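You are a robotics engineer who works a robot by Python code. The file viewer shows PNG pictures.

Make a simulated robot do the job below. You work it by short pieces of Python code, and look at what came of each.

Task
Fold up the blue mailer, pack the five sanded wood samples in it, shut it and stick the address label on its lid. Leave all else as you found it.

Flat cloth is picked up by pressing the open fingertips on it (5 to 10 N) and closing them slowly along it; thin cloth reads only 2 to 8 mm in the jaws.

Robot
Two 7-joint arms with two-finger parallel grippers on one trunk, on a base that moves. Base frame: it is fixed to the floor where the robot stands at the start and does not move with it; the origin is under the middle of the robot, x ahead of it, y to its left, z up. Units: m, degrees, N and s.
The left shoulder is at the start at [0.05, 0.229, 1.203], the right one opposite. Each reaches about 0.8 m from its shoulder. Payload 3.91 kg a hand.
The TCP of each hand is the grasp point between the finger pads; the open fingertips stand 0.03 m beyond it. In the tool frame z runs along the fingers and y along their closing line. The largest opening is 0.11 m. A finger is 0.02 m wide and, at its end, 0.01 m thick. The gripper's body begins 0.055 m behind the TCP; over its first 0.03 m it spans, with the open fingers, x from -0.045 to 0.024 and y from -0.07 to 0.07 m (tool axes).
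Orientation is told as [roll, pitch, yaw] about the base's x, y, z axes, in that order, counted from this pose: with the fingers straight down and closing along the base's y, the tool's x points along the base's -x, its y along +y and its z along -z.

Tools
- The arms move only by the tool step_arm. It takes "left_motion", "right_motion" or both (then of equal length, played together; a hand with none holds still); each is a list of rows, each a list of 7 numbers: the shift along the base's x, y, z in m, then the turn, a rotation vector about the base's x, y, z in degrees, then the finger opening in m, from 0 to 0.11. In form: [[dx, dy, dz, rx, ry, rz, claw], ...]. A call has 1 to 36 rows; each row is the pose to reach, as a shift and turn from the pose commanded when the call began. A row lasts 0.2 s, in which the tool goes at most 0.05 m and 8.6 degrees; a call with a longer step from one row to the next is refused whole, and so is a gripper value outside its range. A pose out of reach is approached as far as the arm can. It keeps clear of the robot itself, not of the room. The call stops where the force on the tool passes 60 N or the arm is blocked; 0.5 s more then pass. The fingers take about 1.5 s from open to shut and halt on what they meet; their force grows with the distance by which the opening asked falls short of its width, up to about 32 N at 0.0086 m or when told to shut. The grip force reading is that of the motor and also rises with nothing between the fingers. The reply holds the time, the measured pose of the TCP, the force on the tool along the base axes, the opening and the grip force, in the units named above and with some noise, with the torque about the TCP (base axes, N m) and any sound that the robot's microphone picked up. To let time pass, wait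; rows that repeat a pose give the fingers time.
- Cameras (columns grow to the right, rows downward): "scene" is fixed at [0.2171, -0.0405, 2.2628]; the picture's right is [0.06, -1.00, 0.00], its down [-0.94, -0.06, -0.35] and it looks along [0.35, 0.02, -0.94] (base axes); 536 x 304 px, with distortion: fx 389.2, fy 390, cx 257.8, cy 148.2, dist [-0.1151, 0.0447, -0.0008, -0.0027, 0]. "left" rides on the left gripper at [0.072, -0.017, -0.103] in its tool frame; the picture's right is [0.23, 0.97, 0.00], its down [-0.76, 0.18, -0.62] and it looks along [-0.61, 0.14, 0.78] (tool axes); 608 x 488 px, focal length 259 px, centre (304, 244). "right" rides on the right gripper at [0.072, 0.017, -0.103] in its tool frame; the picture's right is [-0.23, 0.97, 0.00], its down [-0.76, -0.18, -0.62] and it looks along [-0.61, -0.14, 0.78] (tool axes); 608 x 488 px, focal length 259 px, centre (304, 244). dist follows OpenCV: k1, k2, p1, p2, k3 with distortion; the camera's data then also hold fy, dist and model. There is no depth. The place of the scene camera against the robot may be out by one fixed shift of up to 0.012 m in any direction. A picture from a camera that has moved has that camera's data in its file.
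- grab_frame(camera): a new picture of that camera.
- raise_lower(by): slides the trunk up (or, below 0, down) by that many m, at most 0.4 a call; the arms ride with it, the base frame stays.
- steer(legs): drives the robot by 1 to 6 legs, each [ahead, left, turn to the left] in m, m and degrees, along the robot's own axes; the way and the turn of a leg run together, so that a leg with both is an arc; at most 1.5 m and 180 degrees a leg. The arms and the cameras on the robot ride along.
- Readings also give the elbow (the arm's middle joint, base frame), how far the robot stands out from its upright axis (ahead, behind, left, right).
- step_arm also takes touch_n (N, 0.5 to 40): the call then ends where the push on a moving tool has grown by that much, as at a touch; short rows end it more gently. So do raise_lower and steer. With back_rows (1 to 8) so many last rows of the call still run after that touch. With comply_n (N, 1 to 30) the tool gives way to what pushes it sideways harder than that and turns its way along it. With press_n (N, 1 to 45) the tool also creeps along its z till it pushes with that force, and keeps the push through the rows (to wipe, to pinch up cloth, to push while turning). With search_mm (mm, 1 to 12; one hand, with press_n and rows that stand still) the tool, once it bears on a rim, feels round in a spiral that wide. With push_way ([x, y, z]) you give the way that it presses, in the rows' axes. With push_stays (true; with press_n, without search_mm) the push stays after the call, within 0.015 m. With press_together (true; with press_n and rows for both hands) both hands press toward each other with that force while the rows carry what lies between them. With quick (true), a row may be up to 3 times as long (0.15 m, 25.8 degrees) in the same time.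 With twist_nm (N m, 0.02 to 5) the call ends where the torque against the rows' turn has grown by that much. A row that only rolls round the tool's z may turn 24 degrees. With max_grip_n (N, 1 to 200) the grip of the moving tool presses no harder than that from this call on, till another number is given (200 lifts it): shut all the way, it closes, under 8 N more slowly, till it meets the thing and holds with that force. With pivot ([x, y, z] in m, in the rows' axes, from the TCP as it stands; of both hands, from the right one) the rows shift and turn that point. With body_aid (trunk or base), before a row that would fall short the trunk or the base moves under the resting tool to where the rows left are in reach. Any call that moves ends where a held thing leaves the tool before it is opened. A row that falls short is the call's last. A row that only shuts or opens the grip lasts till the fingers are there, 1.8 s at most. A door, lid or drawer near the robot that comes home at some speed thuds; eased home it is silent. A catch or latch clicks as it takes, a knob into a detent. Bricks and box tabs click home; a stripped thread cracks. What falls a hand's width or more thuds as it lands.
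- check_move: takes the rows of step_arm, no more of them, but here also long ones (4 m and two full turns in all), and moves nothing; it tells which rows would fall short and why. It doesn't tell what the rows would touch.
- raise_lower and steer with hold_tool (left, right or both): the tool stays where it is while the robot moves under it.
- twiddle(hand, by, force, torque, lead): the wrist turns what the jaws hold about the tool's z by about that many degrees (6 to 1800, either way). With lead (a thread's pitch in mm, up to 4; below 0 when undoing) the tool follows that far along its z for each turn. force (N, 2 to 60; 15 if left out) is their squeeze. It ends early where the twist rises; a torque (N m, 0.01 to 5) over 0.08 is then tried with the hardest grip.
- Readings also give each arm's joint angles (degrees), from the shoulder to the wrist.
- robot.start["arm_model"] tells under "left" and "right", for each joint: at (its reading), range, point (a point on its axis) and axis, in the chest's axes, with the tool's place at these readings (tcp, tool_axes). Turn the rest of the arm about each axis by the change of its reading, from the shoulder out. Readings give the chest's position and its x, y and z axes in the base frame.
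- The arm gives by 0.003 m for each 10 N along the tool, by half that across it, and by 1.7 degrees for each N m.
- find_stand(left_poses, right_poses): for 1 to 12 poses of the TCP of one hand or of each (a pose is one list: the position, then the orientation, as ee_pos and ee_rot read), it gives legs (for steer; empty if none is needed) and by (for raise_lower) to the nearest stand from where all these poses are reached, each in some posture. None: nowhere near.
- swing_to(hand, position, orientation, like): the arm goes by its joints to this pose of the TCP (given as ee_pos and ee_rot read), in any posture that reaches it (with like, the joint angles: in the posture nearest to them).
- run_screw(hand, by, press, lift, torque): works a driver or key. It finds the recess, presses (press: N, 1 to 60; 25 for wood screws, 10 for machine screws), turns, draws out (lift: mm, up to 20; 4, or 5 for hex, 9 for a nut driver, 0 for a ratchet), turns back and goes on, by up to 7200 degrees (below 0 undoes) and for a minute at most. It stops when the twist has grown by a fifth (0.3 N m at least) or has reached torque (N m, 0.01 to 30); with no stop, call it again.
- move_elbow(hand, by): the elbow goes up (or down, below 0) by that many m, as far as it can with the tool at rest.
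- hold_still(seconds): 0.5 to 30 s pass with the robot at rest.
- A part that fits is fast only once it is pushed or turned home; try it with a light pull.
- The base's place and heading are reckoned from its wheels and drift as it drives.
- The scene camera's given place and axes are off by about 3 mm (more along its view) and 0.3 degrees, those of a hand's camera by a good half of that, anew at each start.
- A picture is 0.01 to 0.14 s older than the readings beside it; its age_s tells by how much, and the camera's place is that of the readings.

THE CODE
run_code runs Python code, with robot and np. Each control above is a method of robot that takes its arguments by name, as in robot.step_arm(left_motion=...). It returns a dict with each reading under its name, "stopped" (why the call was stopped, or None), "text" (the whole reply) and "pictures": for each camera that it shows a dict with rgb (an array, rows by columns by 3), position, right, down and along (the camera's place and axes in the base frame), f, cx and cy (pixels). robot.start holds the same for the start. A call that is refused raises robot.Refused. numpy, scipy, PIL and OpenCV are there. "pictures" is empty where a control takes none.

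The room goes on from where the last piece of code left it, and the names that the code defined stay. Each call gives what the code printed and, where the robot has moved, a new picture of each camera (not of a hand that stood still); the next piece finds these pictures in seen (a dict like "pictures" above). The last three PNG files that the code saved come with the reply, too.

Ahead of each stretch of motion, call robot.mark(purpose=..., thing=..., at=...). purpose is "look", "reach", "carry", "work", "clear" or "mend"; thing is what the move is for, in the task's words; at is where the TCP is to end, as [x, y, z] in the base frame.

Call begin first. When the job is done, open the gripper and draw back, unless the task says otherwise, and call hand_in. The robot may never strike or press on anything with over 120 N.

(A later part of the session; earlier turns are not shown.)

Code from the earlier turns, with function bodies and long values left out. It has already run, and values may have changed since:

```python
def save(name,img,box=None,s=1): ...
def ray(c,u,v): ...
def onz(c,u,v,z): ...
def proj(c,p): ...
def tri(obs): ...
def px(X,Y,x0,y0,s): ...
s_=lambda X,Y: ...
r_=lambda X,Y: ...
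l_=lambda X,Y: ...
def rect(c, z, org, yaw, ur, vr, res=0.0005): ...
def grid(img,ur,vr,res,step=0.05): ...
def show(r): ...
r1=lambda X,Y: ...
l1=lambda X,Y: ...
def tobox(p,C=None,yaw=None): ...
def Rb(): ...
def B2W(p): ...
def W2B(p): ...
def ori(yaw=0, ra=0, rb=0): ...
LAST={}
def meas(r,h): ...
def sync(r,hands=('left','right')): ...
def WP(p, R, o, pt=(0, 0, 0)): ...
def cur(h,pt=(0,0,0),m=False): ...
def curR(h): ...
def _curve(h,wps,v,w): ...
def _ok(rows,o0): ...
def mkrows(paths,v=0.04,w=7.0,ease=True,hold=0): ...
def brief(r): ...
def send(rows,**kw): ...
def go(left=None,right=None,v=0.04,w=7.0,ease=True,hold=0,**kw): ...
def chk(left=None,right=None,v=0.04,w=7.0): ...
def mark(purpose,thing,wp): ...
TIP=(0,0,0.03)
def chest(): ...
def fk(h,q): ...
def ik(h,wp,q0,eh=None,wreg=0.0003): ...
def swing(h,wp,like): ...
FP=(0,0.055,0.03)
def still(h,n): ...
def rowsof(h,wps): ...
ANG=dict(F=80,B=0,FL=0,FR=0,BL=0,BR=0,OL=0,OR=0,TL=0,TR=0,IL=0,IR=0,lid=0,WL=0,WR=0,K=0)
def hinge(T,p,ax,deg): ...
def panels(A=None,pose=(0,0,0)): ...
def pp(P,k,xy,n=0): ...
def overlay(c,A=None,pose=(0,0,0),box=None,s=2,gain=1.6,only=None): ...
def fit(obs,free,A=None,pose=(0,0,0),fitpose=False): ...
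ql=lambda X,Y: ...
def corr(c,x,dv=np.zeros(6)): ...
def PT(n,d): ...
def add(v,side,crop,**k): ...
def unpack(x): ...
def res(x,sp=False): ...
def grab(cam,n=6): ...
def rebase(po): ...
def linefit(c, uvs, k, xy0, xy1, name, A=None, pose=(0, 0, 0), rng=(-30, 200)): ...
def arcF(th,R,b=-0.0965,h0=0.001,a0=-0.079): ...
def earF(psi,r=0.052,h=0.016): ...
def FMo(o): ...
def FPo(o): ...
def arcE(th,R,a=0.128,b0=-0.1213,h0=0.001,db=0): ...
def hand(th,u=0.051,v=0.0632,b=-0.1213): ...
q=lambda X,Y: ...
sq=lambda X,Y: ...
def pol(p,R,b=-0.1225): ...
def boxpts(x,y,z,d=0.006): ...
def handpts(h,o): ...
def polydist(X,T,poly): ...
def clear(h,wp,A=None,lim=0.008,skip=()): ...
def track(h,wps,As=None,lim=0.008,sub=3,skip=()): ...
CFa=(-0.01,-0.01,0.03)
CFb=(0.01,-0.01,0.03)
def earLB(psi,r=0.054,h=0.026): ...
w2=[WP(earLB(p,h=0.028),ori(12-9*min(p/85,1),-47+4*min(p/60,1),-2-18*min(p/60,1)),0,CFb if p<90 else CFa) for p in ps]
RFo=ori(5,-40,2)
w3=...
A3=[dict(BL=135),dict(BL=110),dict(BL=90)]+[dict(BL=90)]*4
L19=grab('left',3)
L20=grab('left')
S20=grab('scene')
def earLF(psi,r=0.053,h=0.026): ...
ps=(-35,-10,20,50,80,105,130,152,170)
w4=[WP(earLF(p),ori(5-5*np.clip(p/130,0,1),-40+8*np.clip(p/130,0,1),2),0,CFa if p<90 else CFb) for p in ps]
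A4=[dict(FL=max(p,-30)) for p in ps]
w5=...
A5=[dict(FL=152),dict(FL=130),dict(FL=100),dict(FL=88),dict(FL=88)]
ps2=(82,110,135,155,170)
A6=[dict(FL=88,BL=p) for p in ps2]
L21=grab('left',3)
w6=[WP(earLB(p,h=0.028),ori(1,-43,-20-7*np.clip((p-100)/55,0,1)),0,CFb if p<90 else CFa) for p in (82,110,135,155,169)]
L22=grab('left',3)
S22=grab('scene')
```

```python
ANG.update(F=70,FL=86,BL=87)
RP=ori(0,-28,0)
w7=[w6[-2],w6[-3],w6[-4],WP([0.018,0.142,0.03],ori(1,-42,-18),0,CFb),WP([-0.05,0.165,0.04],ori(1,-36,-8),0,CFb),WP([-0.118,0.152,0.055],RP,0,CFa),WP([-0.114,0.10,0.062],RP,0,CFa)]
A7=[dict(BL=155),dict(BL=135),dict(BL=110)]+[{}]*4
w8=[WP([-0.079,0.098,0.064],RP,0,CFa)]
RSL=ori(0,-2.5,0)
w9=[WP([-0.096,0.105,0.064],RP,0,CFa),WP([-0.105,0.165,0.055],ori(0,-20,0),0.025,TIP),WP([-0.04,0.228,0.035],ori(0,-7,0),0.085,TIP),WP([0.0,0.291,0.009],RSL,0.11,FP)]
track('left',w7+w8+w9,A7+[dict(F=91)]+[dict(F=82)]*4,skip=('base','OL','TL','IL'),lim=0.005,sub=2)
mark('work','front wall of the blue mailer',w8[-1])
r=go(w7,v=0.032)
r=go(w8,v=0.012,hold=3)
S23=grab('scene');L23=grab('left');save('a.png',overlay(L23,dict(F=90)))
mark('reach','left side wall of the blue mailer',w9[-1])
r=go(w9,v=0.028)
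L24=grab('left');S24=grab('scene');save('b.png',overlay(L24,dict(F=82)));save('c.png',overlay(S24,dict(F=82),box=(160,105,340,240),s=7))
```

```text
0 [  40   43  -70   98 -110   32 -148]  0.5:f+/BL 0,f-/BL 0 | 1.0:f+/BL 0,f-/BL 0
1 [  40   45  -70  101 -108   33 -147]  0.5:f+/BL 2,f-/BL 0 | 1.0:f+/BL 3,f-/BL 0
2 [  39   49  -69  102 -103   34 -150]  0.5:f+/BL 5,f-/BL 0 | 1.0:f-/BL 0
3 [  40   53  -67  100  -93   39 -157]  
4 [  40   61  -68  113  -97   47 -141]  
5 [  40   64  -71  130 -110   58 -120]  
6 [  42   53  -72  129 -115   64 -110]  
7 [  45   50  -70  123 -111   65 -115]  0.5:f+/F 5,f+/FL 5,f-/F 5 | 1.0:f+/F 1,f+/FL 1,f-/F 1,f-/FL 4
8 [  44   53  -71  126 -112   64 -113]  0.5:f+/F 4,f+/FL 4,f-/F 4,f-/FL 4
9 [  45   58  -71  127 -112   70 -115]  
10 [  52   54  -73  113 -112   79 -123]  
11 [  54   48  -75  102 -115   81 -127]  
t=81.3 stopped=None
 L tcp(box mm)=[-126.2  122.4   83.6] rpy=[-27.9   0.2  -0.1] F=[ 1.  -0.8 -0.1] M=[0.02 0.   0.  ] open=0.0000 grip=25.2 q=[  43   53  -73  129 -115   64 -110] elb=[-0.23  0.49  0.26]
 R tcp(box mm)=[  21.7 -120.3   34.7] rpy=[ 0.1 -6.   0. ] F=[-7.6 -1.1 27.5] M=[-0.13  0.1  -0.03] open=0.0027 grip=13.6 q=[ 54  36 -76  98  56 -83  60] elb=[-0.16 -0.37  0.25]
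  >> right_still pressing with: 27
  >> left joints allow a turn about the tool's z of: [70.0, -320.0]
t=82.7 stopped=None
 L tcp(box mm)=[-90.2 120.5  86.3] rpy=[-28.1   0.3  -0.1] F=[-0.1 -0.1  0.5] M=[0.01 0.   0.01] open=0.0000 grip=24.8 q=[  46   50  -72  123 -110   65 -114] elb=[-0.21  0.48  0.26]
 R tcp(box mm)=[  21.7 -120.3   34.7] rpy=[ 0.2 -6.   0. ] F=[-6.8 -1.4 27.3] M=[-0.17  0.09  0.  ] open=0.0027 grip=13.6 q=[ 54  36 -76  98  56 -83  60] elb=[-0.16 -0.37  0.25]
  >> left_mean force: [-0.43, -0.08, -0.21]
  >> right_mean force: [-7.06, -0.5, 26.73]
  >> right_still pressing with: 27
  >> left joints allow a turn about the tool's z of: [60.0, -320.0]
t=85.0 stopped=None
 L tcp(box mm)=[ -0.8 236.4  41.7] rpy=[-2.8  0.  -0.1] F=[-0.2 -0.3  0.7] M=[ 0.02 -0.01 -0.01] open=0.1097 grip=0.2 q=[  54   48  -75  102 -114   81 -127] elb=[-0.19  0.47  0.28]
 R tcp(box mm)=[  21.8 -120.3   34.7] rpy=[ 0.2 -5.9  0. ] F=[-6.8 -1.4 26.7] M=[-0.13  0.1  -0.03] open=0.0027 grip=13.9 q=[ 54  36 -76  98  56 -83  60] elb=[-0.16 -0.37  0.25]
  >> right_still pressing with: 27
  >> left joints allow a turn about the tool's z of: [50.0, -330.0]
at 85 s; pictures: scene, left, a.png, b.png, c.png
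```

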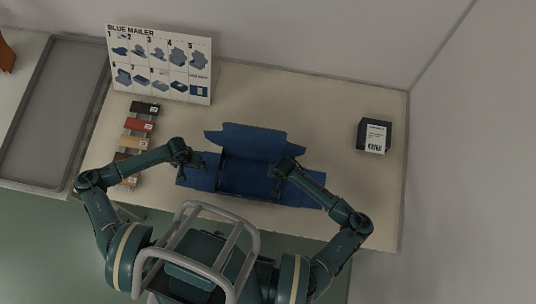

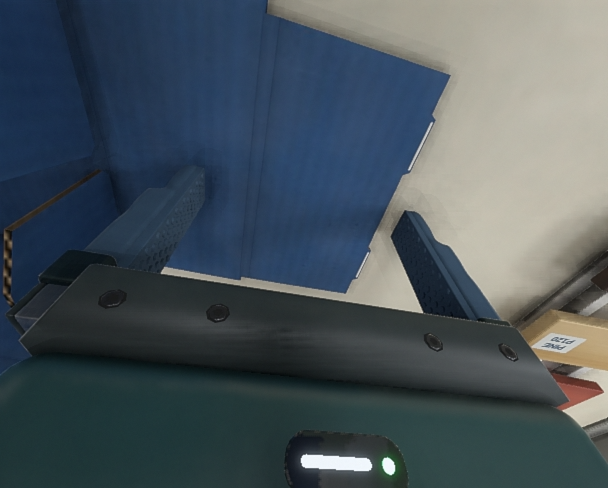

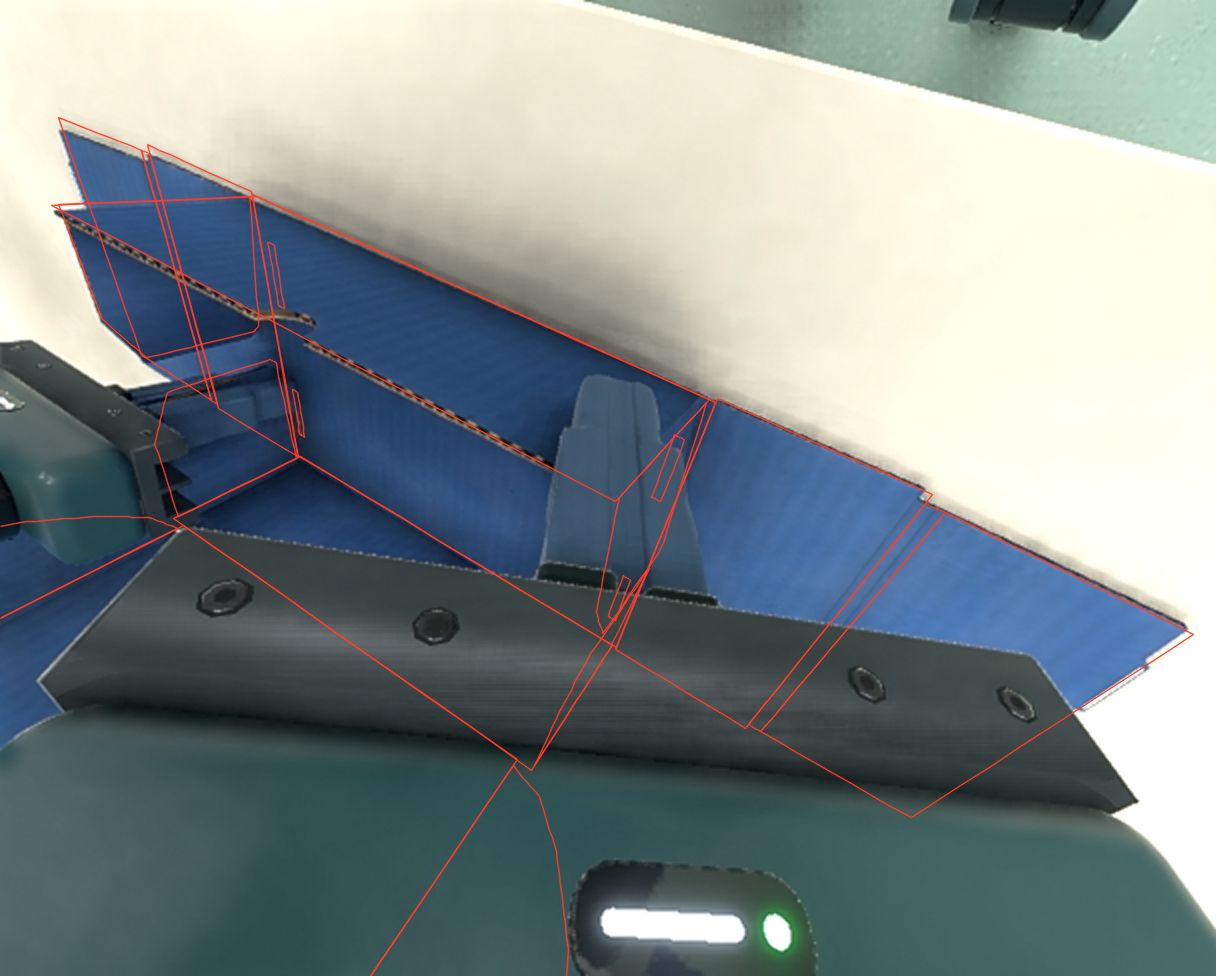

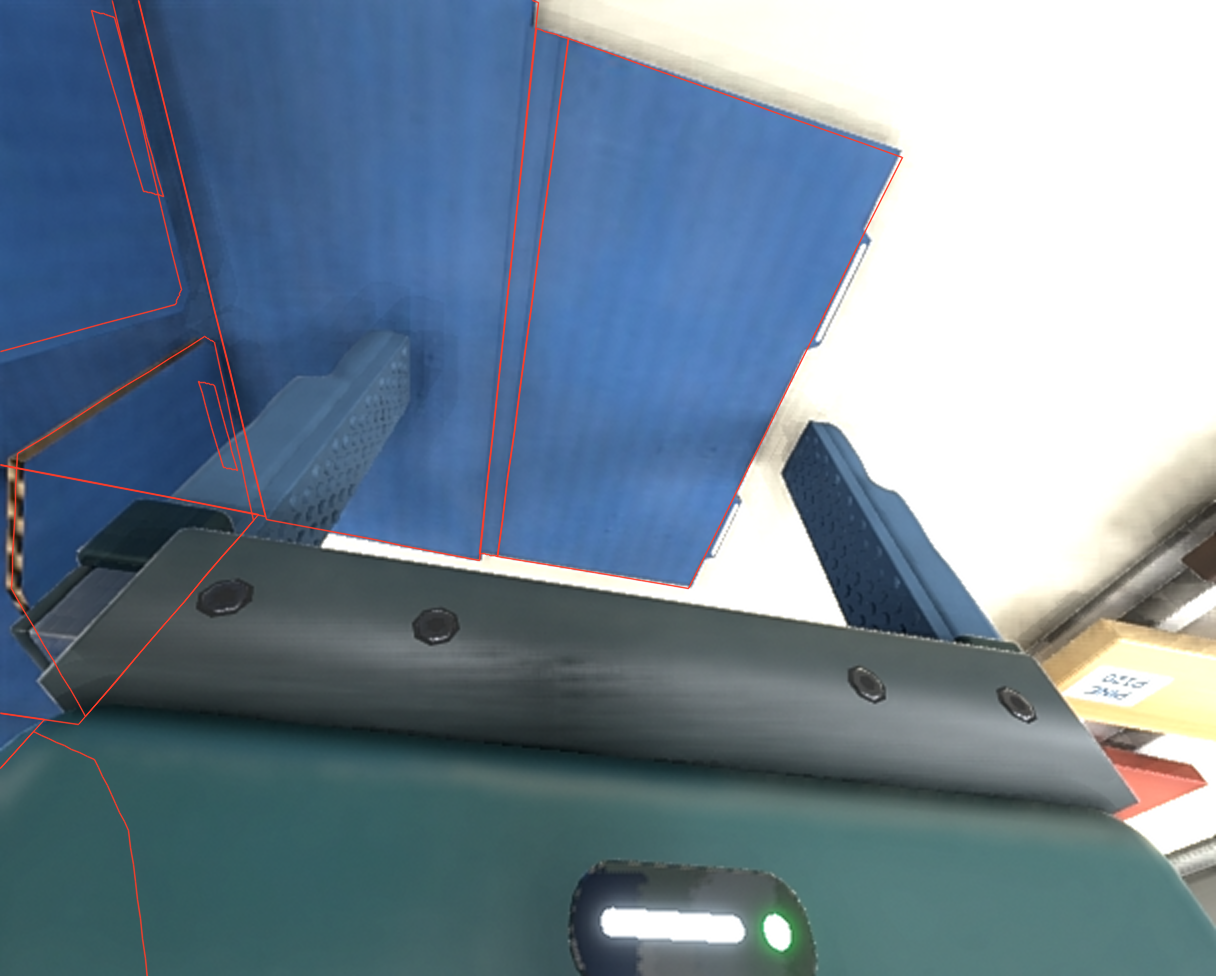

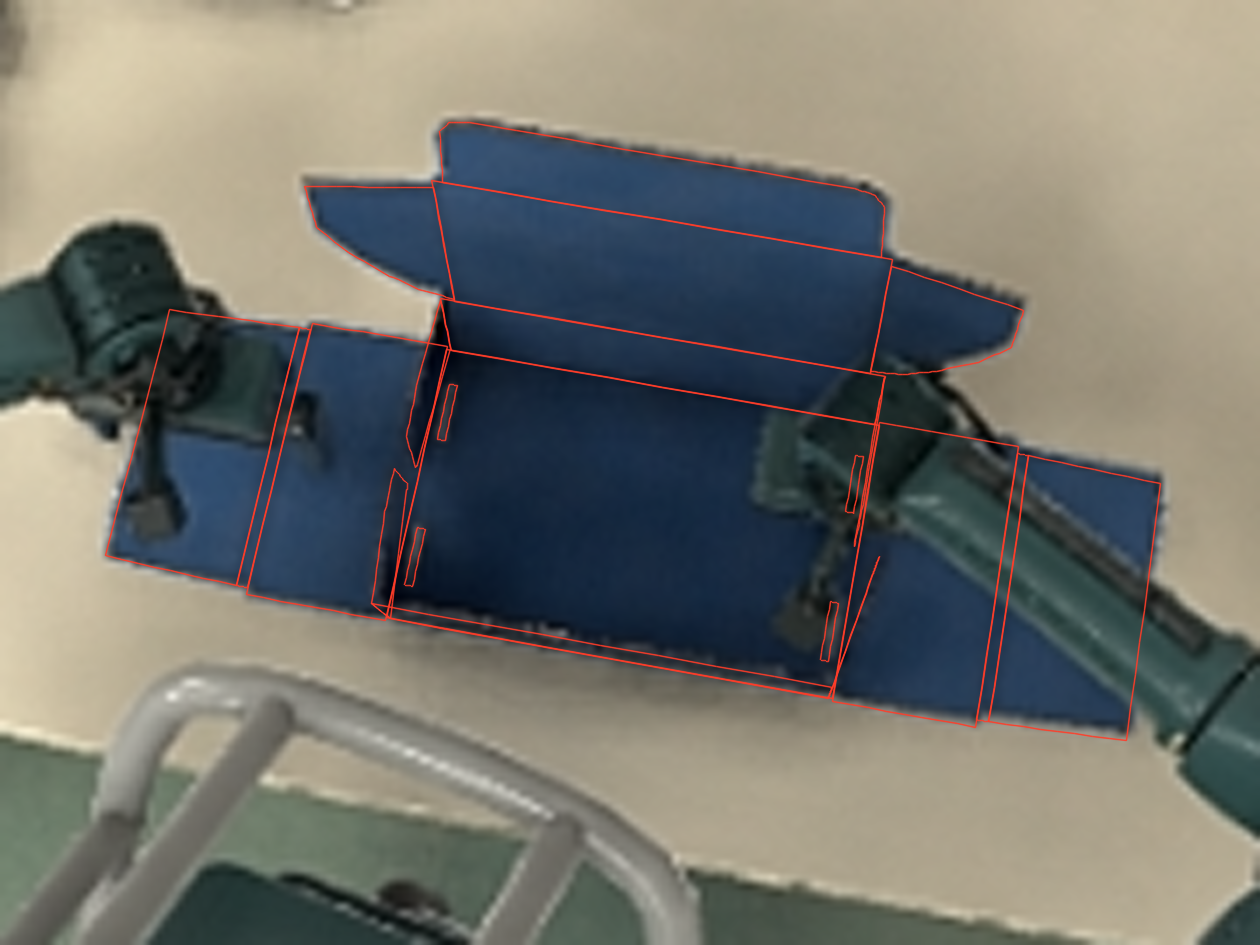

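```python
ANG.update(F=85.5,FL=85,BL=87)
rebase((0.001,0,0.15))
w=WP([0.0,0.289,-0.0012],RSL,0.11,FP)
mark('reach','left side wall of the blue mailer',w)
r=go([w],v=0.004,hold=2)
print(cur('left',FP,True),cur('left',FP))
```

```text
{'C': array([0.6256, 0.0107, 0.799 ]), 'yaw': np.float64(-6.789226203830793)}
t=86.3 stopped=None
 L tcp(box mm)=[ -0.5 234.9  33.2] rpy=[-2.1  0.2  0.1] F=[-1.3 -0.4  3.7] M=[ 0.28 -0.04  0.02] open=0.1095 grip=0.1 q=[  53   47  -76  101 -115   80 -126] elb=[-0.19  0.47  0.27]
 R tcp(box mm)=[  20.5 -120.3   34.7] rpy=[ 0.2 -6.  -0.1] F=[-6.4 -0.9 26.1] M=[-0.16  0.13 -0.02] open=0.0027 grip=13.9 q=[ 54  36 -76  98  56 -82  60] elb=[-0.17 -0.37  0.25]
  >> left_mean force: [-0.76, 0.56, 4.51]
  >> right_mean force: [-6.8, 0.18, 26.55]
  >> right_still pressing with: 27
  >> left joints allow a turn about the tool's z of: [50.0, -330.0]
[-0.0007  0.2888  0.0012] [ 0.      0.289  -0.0012]
at 86 s; pictures: scene, left
```

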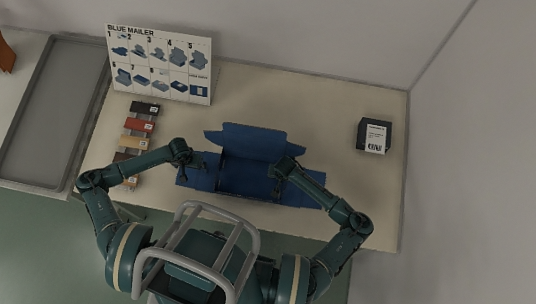

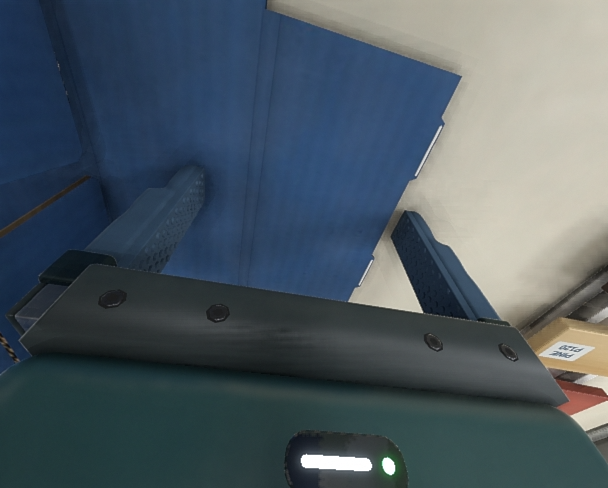

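```python
w=WP([0.0,0.280,-0.0012],RSL,0.11,FP)
mark('work','fold up the left side wall of the blue mailer',w)
r=go([w],v=0.003,ease=False,hold=1)
print(cur('left',FP,True),cur('left',FP))
seq=[(7,0.002,0),(13,0.007,0.0002),(19,0.013,0.0006),(24,0.020,0.0014),(27,0.028,0.0027),(28,0.036,0.0045)]
ws=[WP([0.0,0.280-db,h],ori(0,-t,0),0.11,FP) for t,h,db in seq]
Fb=Rb().inv().apply(r['left_force'])[1]
if Fb>2.5:
    r=send({'left':rowsof('left',ws)},press_n=3,push_way=Rb().apply([0,-1,0]).tolist())
    print(cur('left',FP,True))
L25=grab('left');save('a.png',overlay(L25,dict(OL=9,TL=3,IL=3)))
```

```text
t=87.2 stopped=None
 L tcp(box mm)=[ -1.3 228.1  33.2] rpy=[-1.8  0.1  0.3] F=[0.5 4.  3.3] M=[ 0.35 -0.03 -0.04] open=0.1099 grip=0.7 q=[  54   46  -76  101 -116   81 -125] elb=[-0.18  0.47  0.27]
 R tcp(box mm)=[  20.6 -120.3   34.7] rpy=[ 0.1 -5.9 -0.1] F=[-6.5 -1.5 26.4] M=[-0.18  0.05 -0.04] open=0.0027 grip=13.5 q=[ 54  36 -76  98  56 -83  60] elb=[-0.17 -0.37  0.25]
  >> right_still pressing with: 27
  >> left joints allow a turn about the tool's z of: [50.0, -330.0]
[-0.0016  0.2821  0.0015] [-0.      0.28   -0.0012]
t=88.9 stopped=None
 L tcp(box mm)=[ -1.5 240.4  88.4] rpy=[-27.2   0.3  -0. ] F=[-0.7  7.4  1.3] M=[0.41 0.05 0.06] open=0.1099 grip=1.0 q=[  49   58  -64  104  -91   67 -143] elb=[-0.23  0.51  0.29]
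 R tcp(box mm)=[  20.8 -120.6   34.7] rpy=[ 0.1 -5.9  0.1] F=[-6.1 -2.1 25.8] M=[-0.16  0.13  0.01] open=0.0027 grip=13.8 q=[ 54  36 -76  98  56 -83  60] elb=[-0.17 -0.37  0.25]
  >> right_still pressing with: 27
  >> left joints allow a turn about the tool's z of: [20.0, -310.0]
[-0.0018  0.2756  0.0366]
at 89 s; pictures: scene, left, a.png
```

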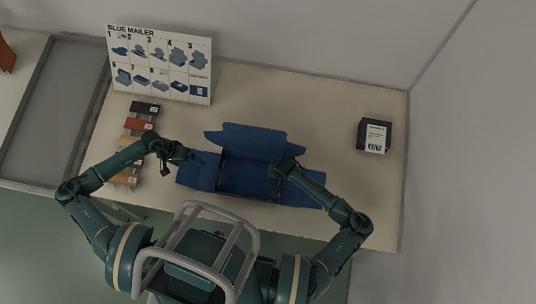

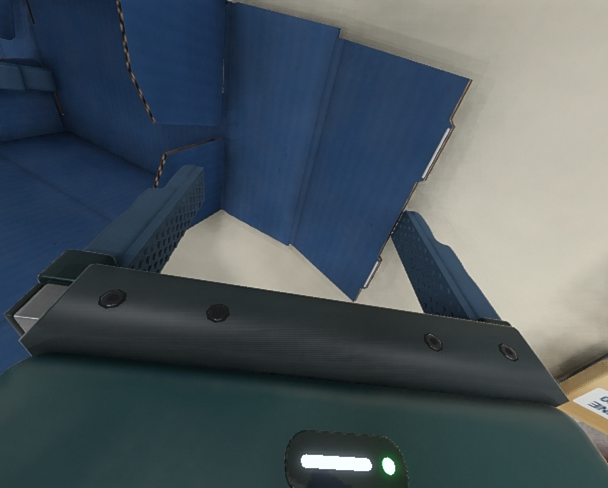

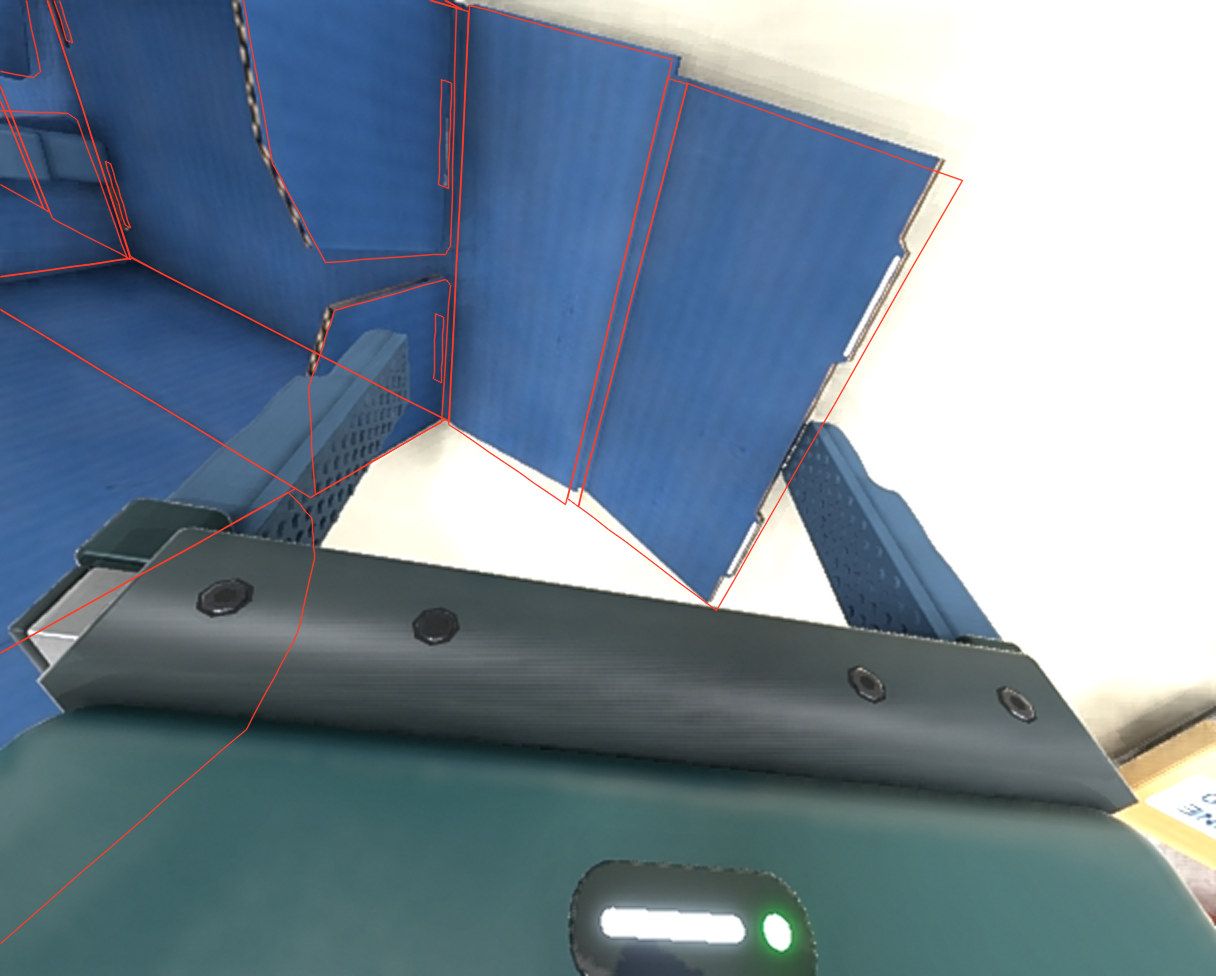

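```python
def arcS(th,R,s=1,a=-0.001,db=0.0):
    t=np.radians(th);return np.array([a,s*(0.1238+R*np.cos(t)+db),0.001+R*np.sin(t)])
print(cur('left',FP))
wa=[WP(arcS(t,R,db=0.002),ori(0,-ph,0),o,FPo(o)) for t,R,ph,o in ((20,0.155,33,.11),(30,0.151,38,.11),(45,0.145,38,.11),(60,0.141,35,.10),(75,0.139,30,.08),(92,0.138,25,.055))]
track('left',wa,[dict(OL=t-5,TL=6,IL=6) for t in (20,30,45,60,75,92)],skip=('base','OL','TL','IL'))
chk(wa,v=0.02)
mark('work','fold up the left side wall of the blue mailer',wa[-1])
r=go(wa,v=0.018)
print(cur('left',FPo(r['left_opening']),True))
L26=grab('left');S26=grab('scene');R26=grab('right');A_=dict(OL=85,TL=8,IL=8,FL=88,BL=89)
save('a.png',overlay(L26,A_));save('c.png',overlay(S26,A_,box=(160,105,340,240),s=7))
```

```text
[-0.0018  0.2756  0.0366]
0 [  48   61  -61  104  -83   66 -148]  
1 [  48   62  -59  105  -78   65 -149]  
2 [  51   59  -59  108  -80   67 -142]  
3 [  56   54  -61  110  -85   70 -133]  
4 [  60   48  -64  111  -91   74 -124]  
5 [  63   41  -67  109  -96   78 -117]  
11 rows: every row is in reach
t=91.6 stopped=None
 L tcp(box mm)=[  0.1 105.2 179. ] rpy=[-25.9  -0.2   0.2] F=[ 0.4  0.  -0.4] M=[-0.01 -0.01  0.  ] open=0.0547 grip=0.1 q=[  62   40  -67  109  -96   78 -117] elb=[-0.15  0.44  0.3 ]
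 R tcp(box mm)=[  20.9 -120.6   34.7] rpy=[ 0.1 -5.8  0.1] F=[-5.2 -1.8 26.5] M=[-0.15  0.08 -0.03] open=0.0027 grip=14.6 q=[ 54  36 -76  98  56 -83  60] elb=[-0.17 -0.37  0.25]
  >> right_still pressing with: 27
  >> left joints allow a turn about the tool's z of: [50.0, -290.0]
[0.0002 0.1167 0.1401]
at 92 s; pictures: scene, left, a.png, c.png
```

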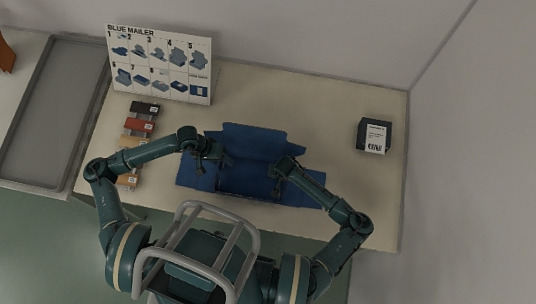

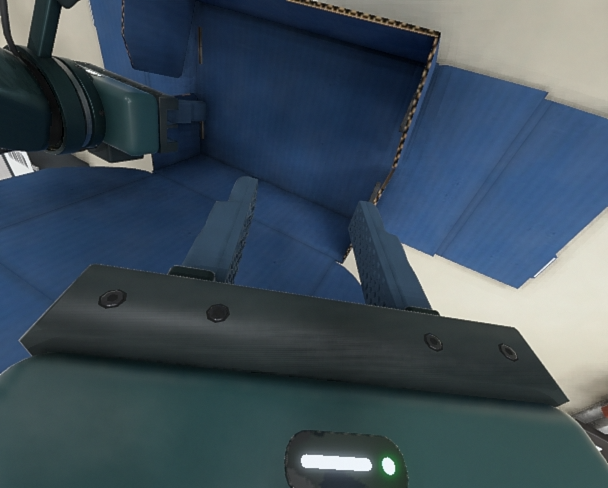

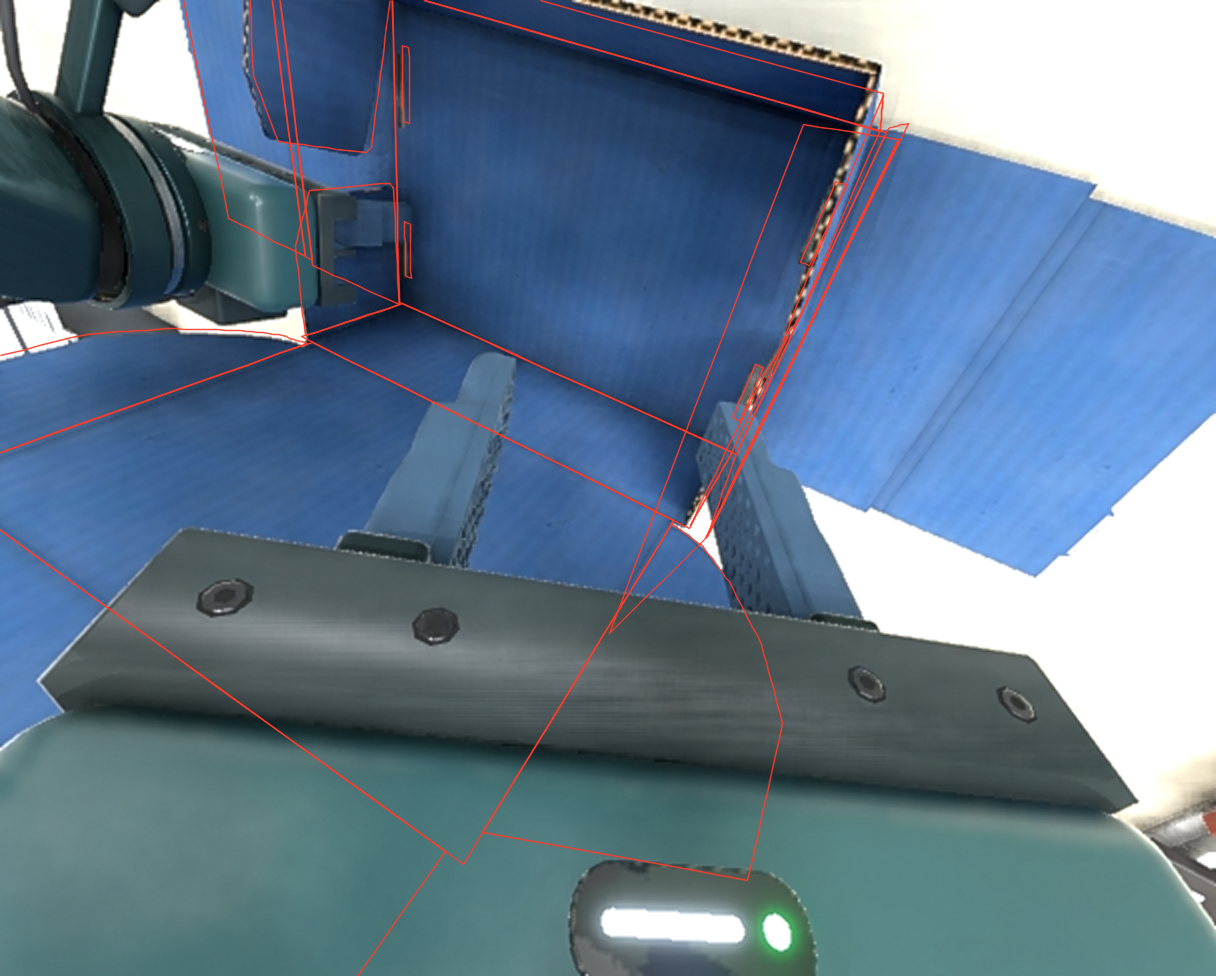

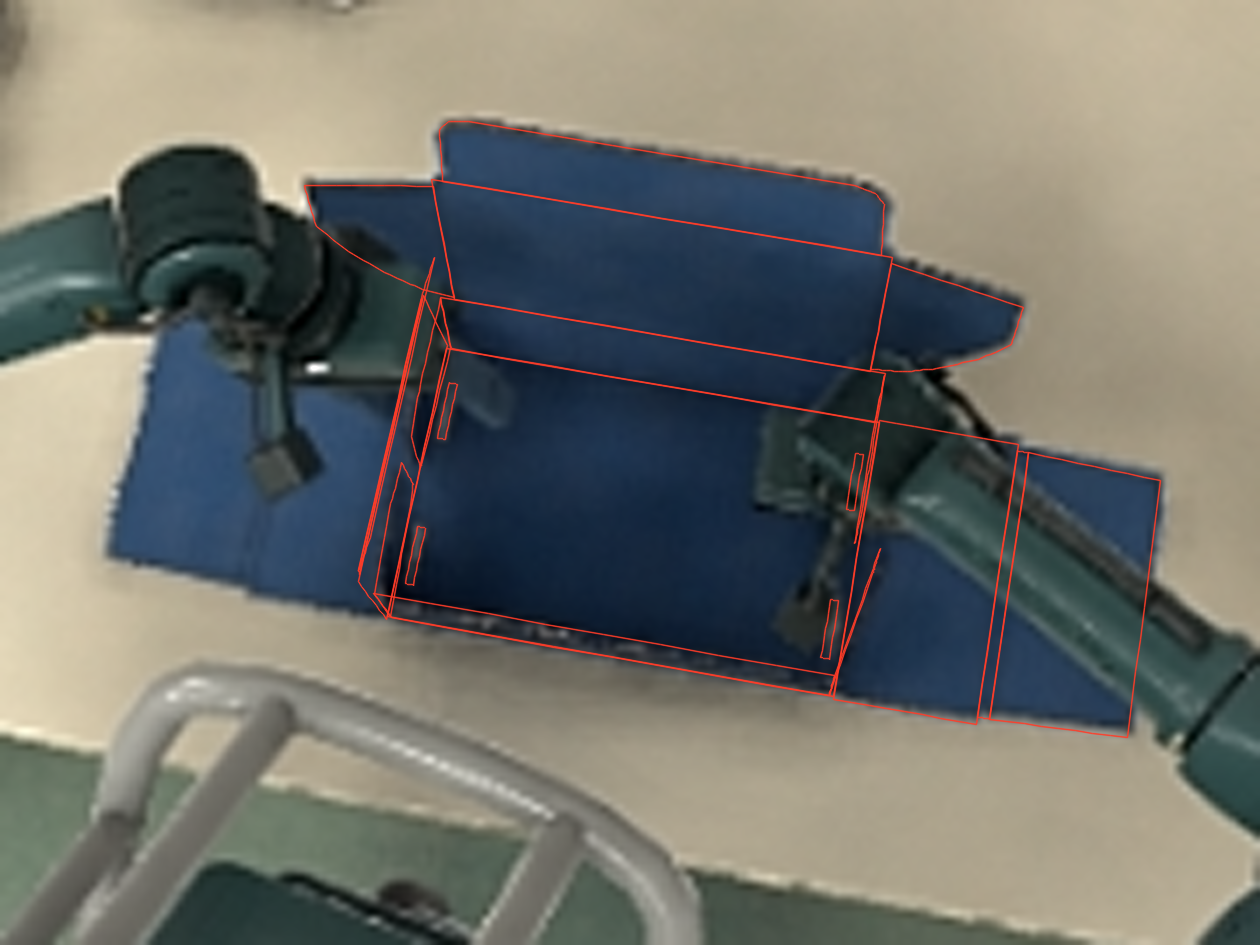

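```python
q=lambda X,Y:(L26,)+px(X,Y,0,0,2)
obs=[('OL',(-.0803,.2025),q(1093,183)),('OL',(.0803,.2025),q(870,512)),('IL',(.0731,.2843),q(1036,577)),('base',(-.058,-.1171),q(401,46)),('base',(-.0256,-.1171),q(402,128)),
     ('F',(-.1564,.1213),q(878,66)),('IL',(-.0731,.2843),(S26,)+px(106,553,160,105,7))]
B,po=fit(obs,['OL','IL','F'],dict(OL=0,IL=2),fitpose=True)
P=panels(B,po);print(pp(P,'IL',[(0,.2843)]))
save('a.png',overlay(L26,B,po,box=(380,40,608,310),s=4))
```

```text
{'OL': -1.7, 'IL': 7.2, 'F': 82.2} [ 0.0007 -0.0026  0.6317] res [ 1.4 -0.3 -1.8 -1.1 -0.4  0.2 -1.5  2.6 -1.  -1.4  1.1  0.5  0.5  0.7]
[[-0.0025  0.2813  0.0062]]
at 92 s; pictures: a.png
```

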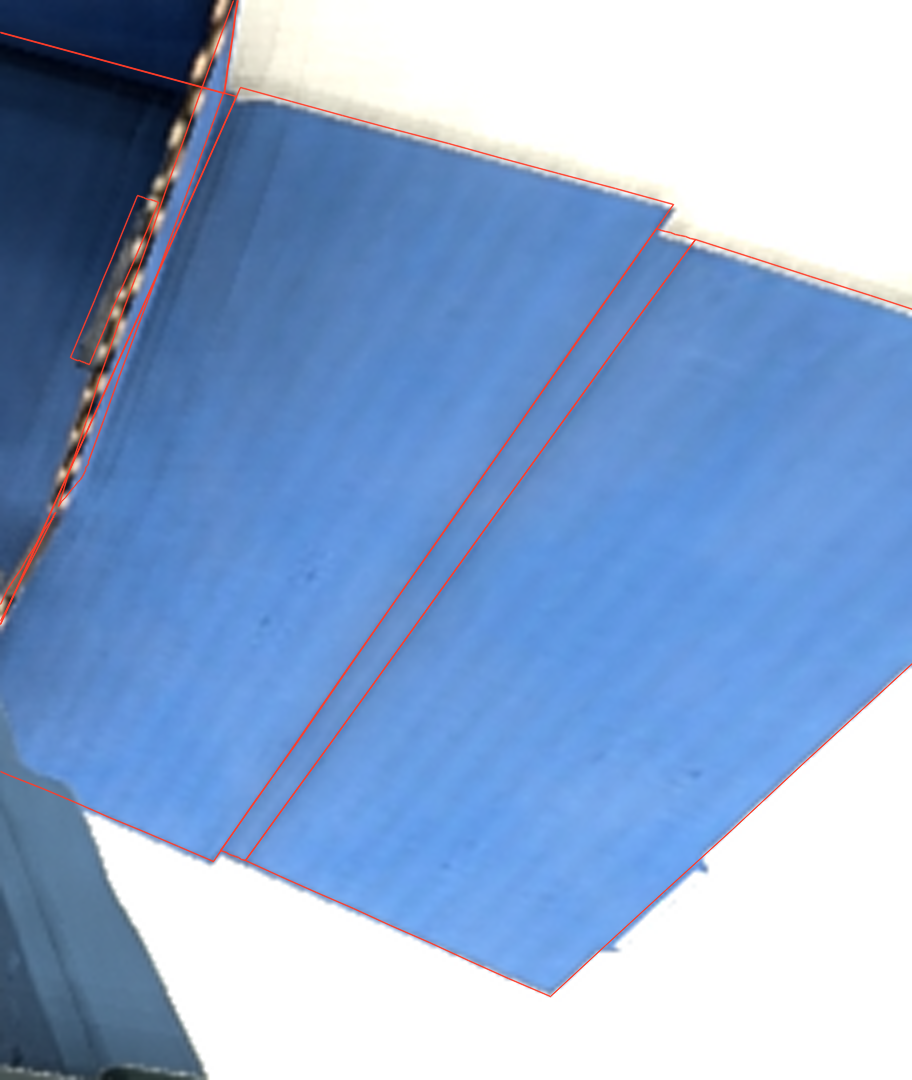

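```python
sync(LAST['r'],['left']);ANG.update(F=82,IL=5)
RSL=ori(0,-5,0)
ws=[WP([0,0.20,0.12],ori(0,-18),0.075,FPo(0.075)),WP([0,0.275,0.06],ori(0,-9),0.105,FPo(0.105)),WP([0,0.291,0.015],RSL,0.11,FP),WP([0,0.290,0.003],RSL,0.11,FP)]
track('left',ws,skip=('base','OL','TL'),lim=0.005)
mark('mend','left side wall of the blue mailer',ws[-1])
r=go(ws,v=0.035)
print(cur('left',FP,True))
L27=grab('left');save('a.png',overlay(L27,dict(IL=0)));
```

```text
0 [  63   48  -68  110  -97   82 -122]  
1 [  59   52  -73  107 -105   81 -127]  
2 [  56   50  -77  103 -111   78 -128]  
3 [  55   49  -77  102 -112   77 -128]  1.0:f+/table 2
t=93.8 stopped=None
 L tcp(box mm)=[ -0.5 238.   37.5] rpy=[-5.   0.  -0.4] F=[ 0.1 -0.6  0.1] M=[-0.    0.02 -0.01] open=0.1100 grip=0.1 q=[  55   49  -77  102 -112   77 -128] elb=[-0.19  0.48  0.28]
 R tcp(box mm)=[  20.9 -120.6   34.7] rpy=[ 0.1 -5.8  0.1] F=[-5.5 -1.9 26.3] M=[-0.17  0.11  0.02] open=0.0027 grip=13.6 q=[ 54  36 -76  98  56 -83  60] elb=[-0.17 -0.37  0.25]
  >> right_still pressing with: 27
  >> left joints allow a turn about the tool's z of: [40.0, -340.0]
[-0.0002  0.2902  0.0028]
at 94 s; pictures: scene, left, a.png
```

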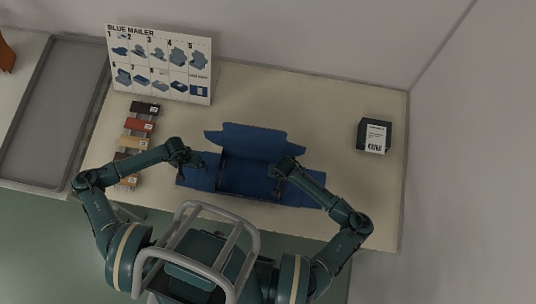

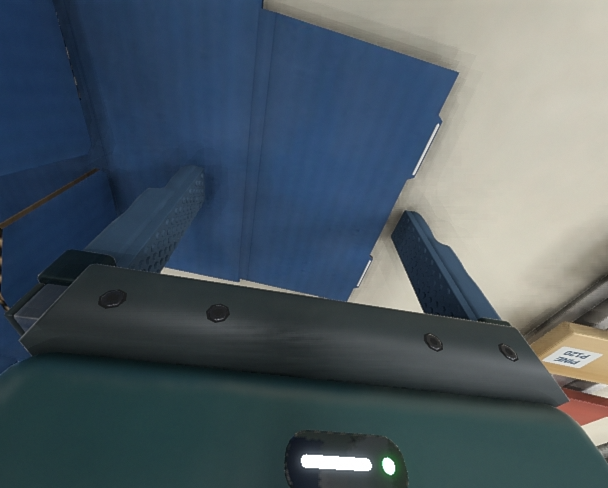

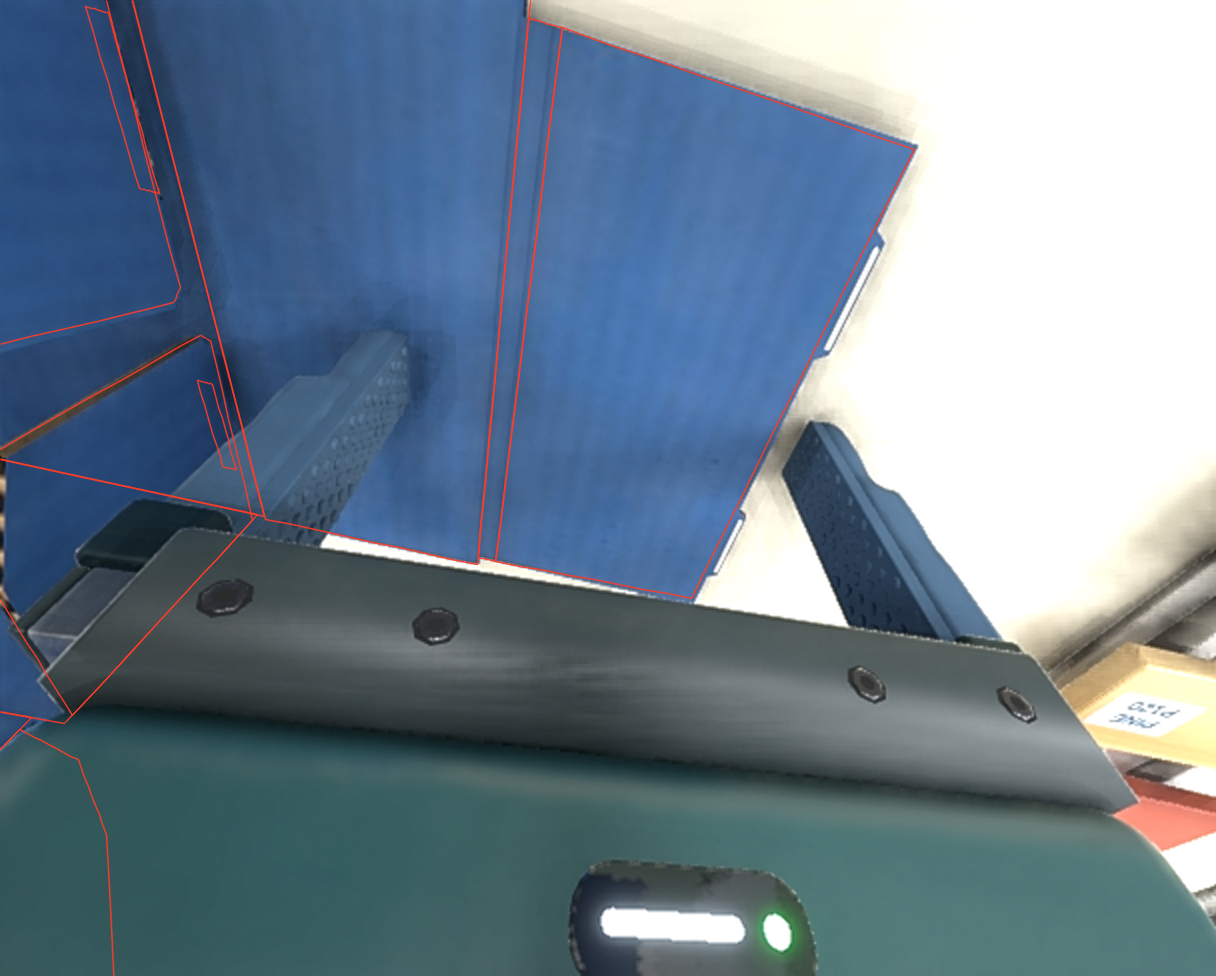

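```python
ANG['IL']=0
RSL=ori(0,-2.3,0)
seq=[(7,0.002,0),(13,0.007,0.0003),(19,0.012,0.0009),(25,0.017,0.0018),(32,0.021,0.0028),(39,0.025,0.004),(46,0.028,0.005),(53,0.030,0.006),(57,0.030,0.0075),(57,0.030,0.009)]
ws=[WP([0.0,0.280-db,h],ori(0,-t,0),0.11,FP) for t,h,db in seq]
chk(ws)
mark('work','fold up the left side wall of the blue mailer',ws[-1])
r=go([WP([0.0,0.2885,-0.0015],RSL,0.11,FP),WP([0.0,0.280,-0.0015],RSL,0.11,FP)],v=0.003,ease=False,hold=1)
print(cur('left',FP,True),cur('left',FP))
Fb=Rb().inv().apply(r['left_force'])
if Fb[1]>2.5 and Fb[2]>1.5:
    r=send({'left':rowsof('left',ws)},press_n=3.5,push_way=Rb().apply([0,-1,0]).tolist())
    print(cur('left',FP,True))
L28=grab('left');save('a.png',overlay(L28,dict(OL=2,TL=10,IL=10)));save('b.png',L28['rgb']*1.5,(340,150,470,290),7)
```

```text
9 rows: every row is in reach
t=95.2 stopped=None
 L tcp(box mm)=[  0.  229.8  32.7] rpy=[-1.4  0.1 -0.1] F=[-0.6  5.5  6.3] M=[ 0.32 -0.    0.05] open=0.1100 grip=0.0 q=[  55   46  -78  101 -115   80 -125] elb=[-0.18  0.47  0.28]
 R tcp(box mm)=[  21.5 -120.5   34. ] rpy=[ 0.1 -5.8  0.1] F=[-5.3 -1.4 26.1] M=[-0.14  0.14 -0.01] open=0.0027 grip=13.7 q=[ 54  36 -76  98  56 -82  60] elb=[-0.17 -0.37  0.25]
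  >> right_still pressing with: 27
  >> left joints allow a turn about the tool's z of: [50.0, -330.0]
[0.0001 0.2841 0.0014] [-0.      0.28   -0.0015]
t=97.7 stopped=None
 L tcp(box mm)=[ -1.2 246.7  90.6] rpy=[-56.9   0.   -0.4] F=[ 0.1  0.4 -0.1] M=[-0.01 -0.03  0.  ] open=0.1100 grip=0.1 q=[  25   55  -39   91  -65   68 -173] elb=[-0.28  0.51  0.24]
 R tcp(box mm)=[  21.6 -120.8   34. ] rpy=[ 0.2 -5.8  0.1] F=[-5.5 -2.7 26.2] M=[-0.06  0.12  0.06] open=0.0027 grip=13.8 q=[ 54  36 -76  98  56 -82  60] elb=[-0.17 -0.37  0.25]
  >> right_still pressing with: 27
  >> left joints allow a turn about the tool's z of: [0.0, -360.0]
[-0.0011  0.2516  0.0281]
at 98 s; pictures: scene, left, a.png, b.png
```

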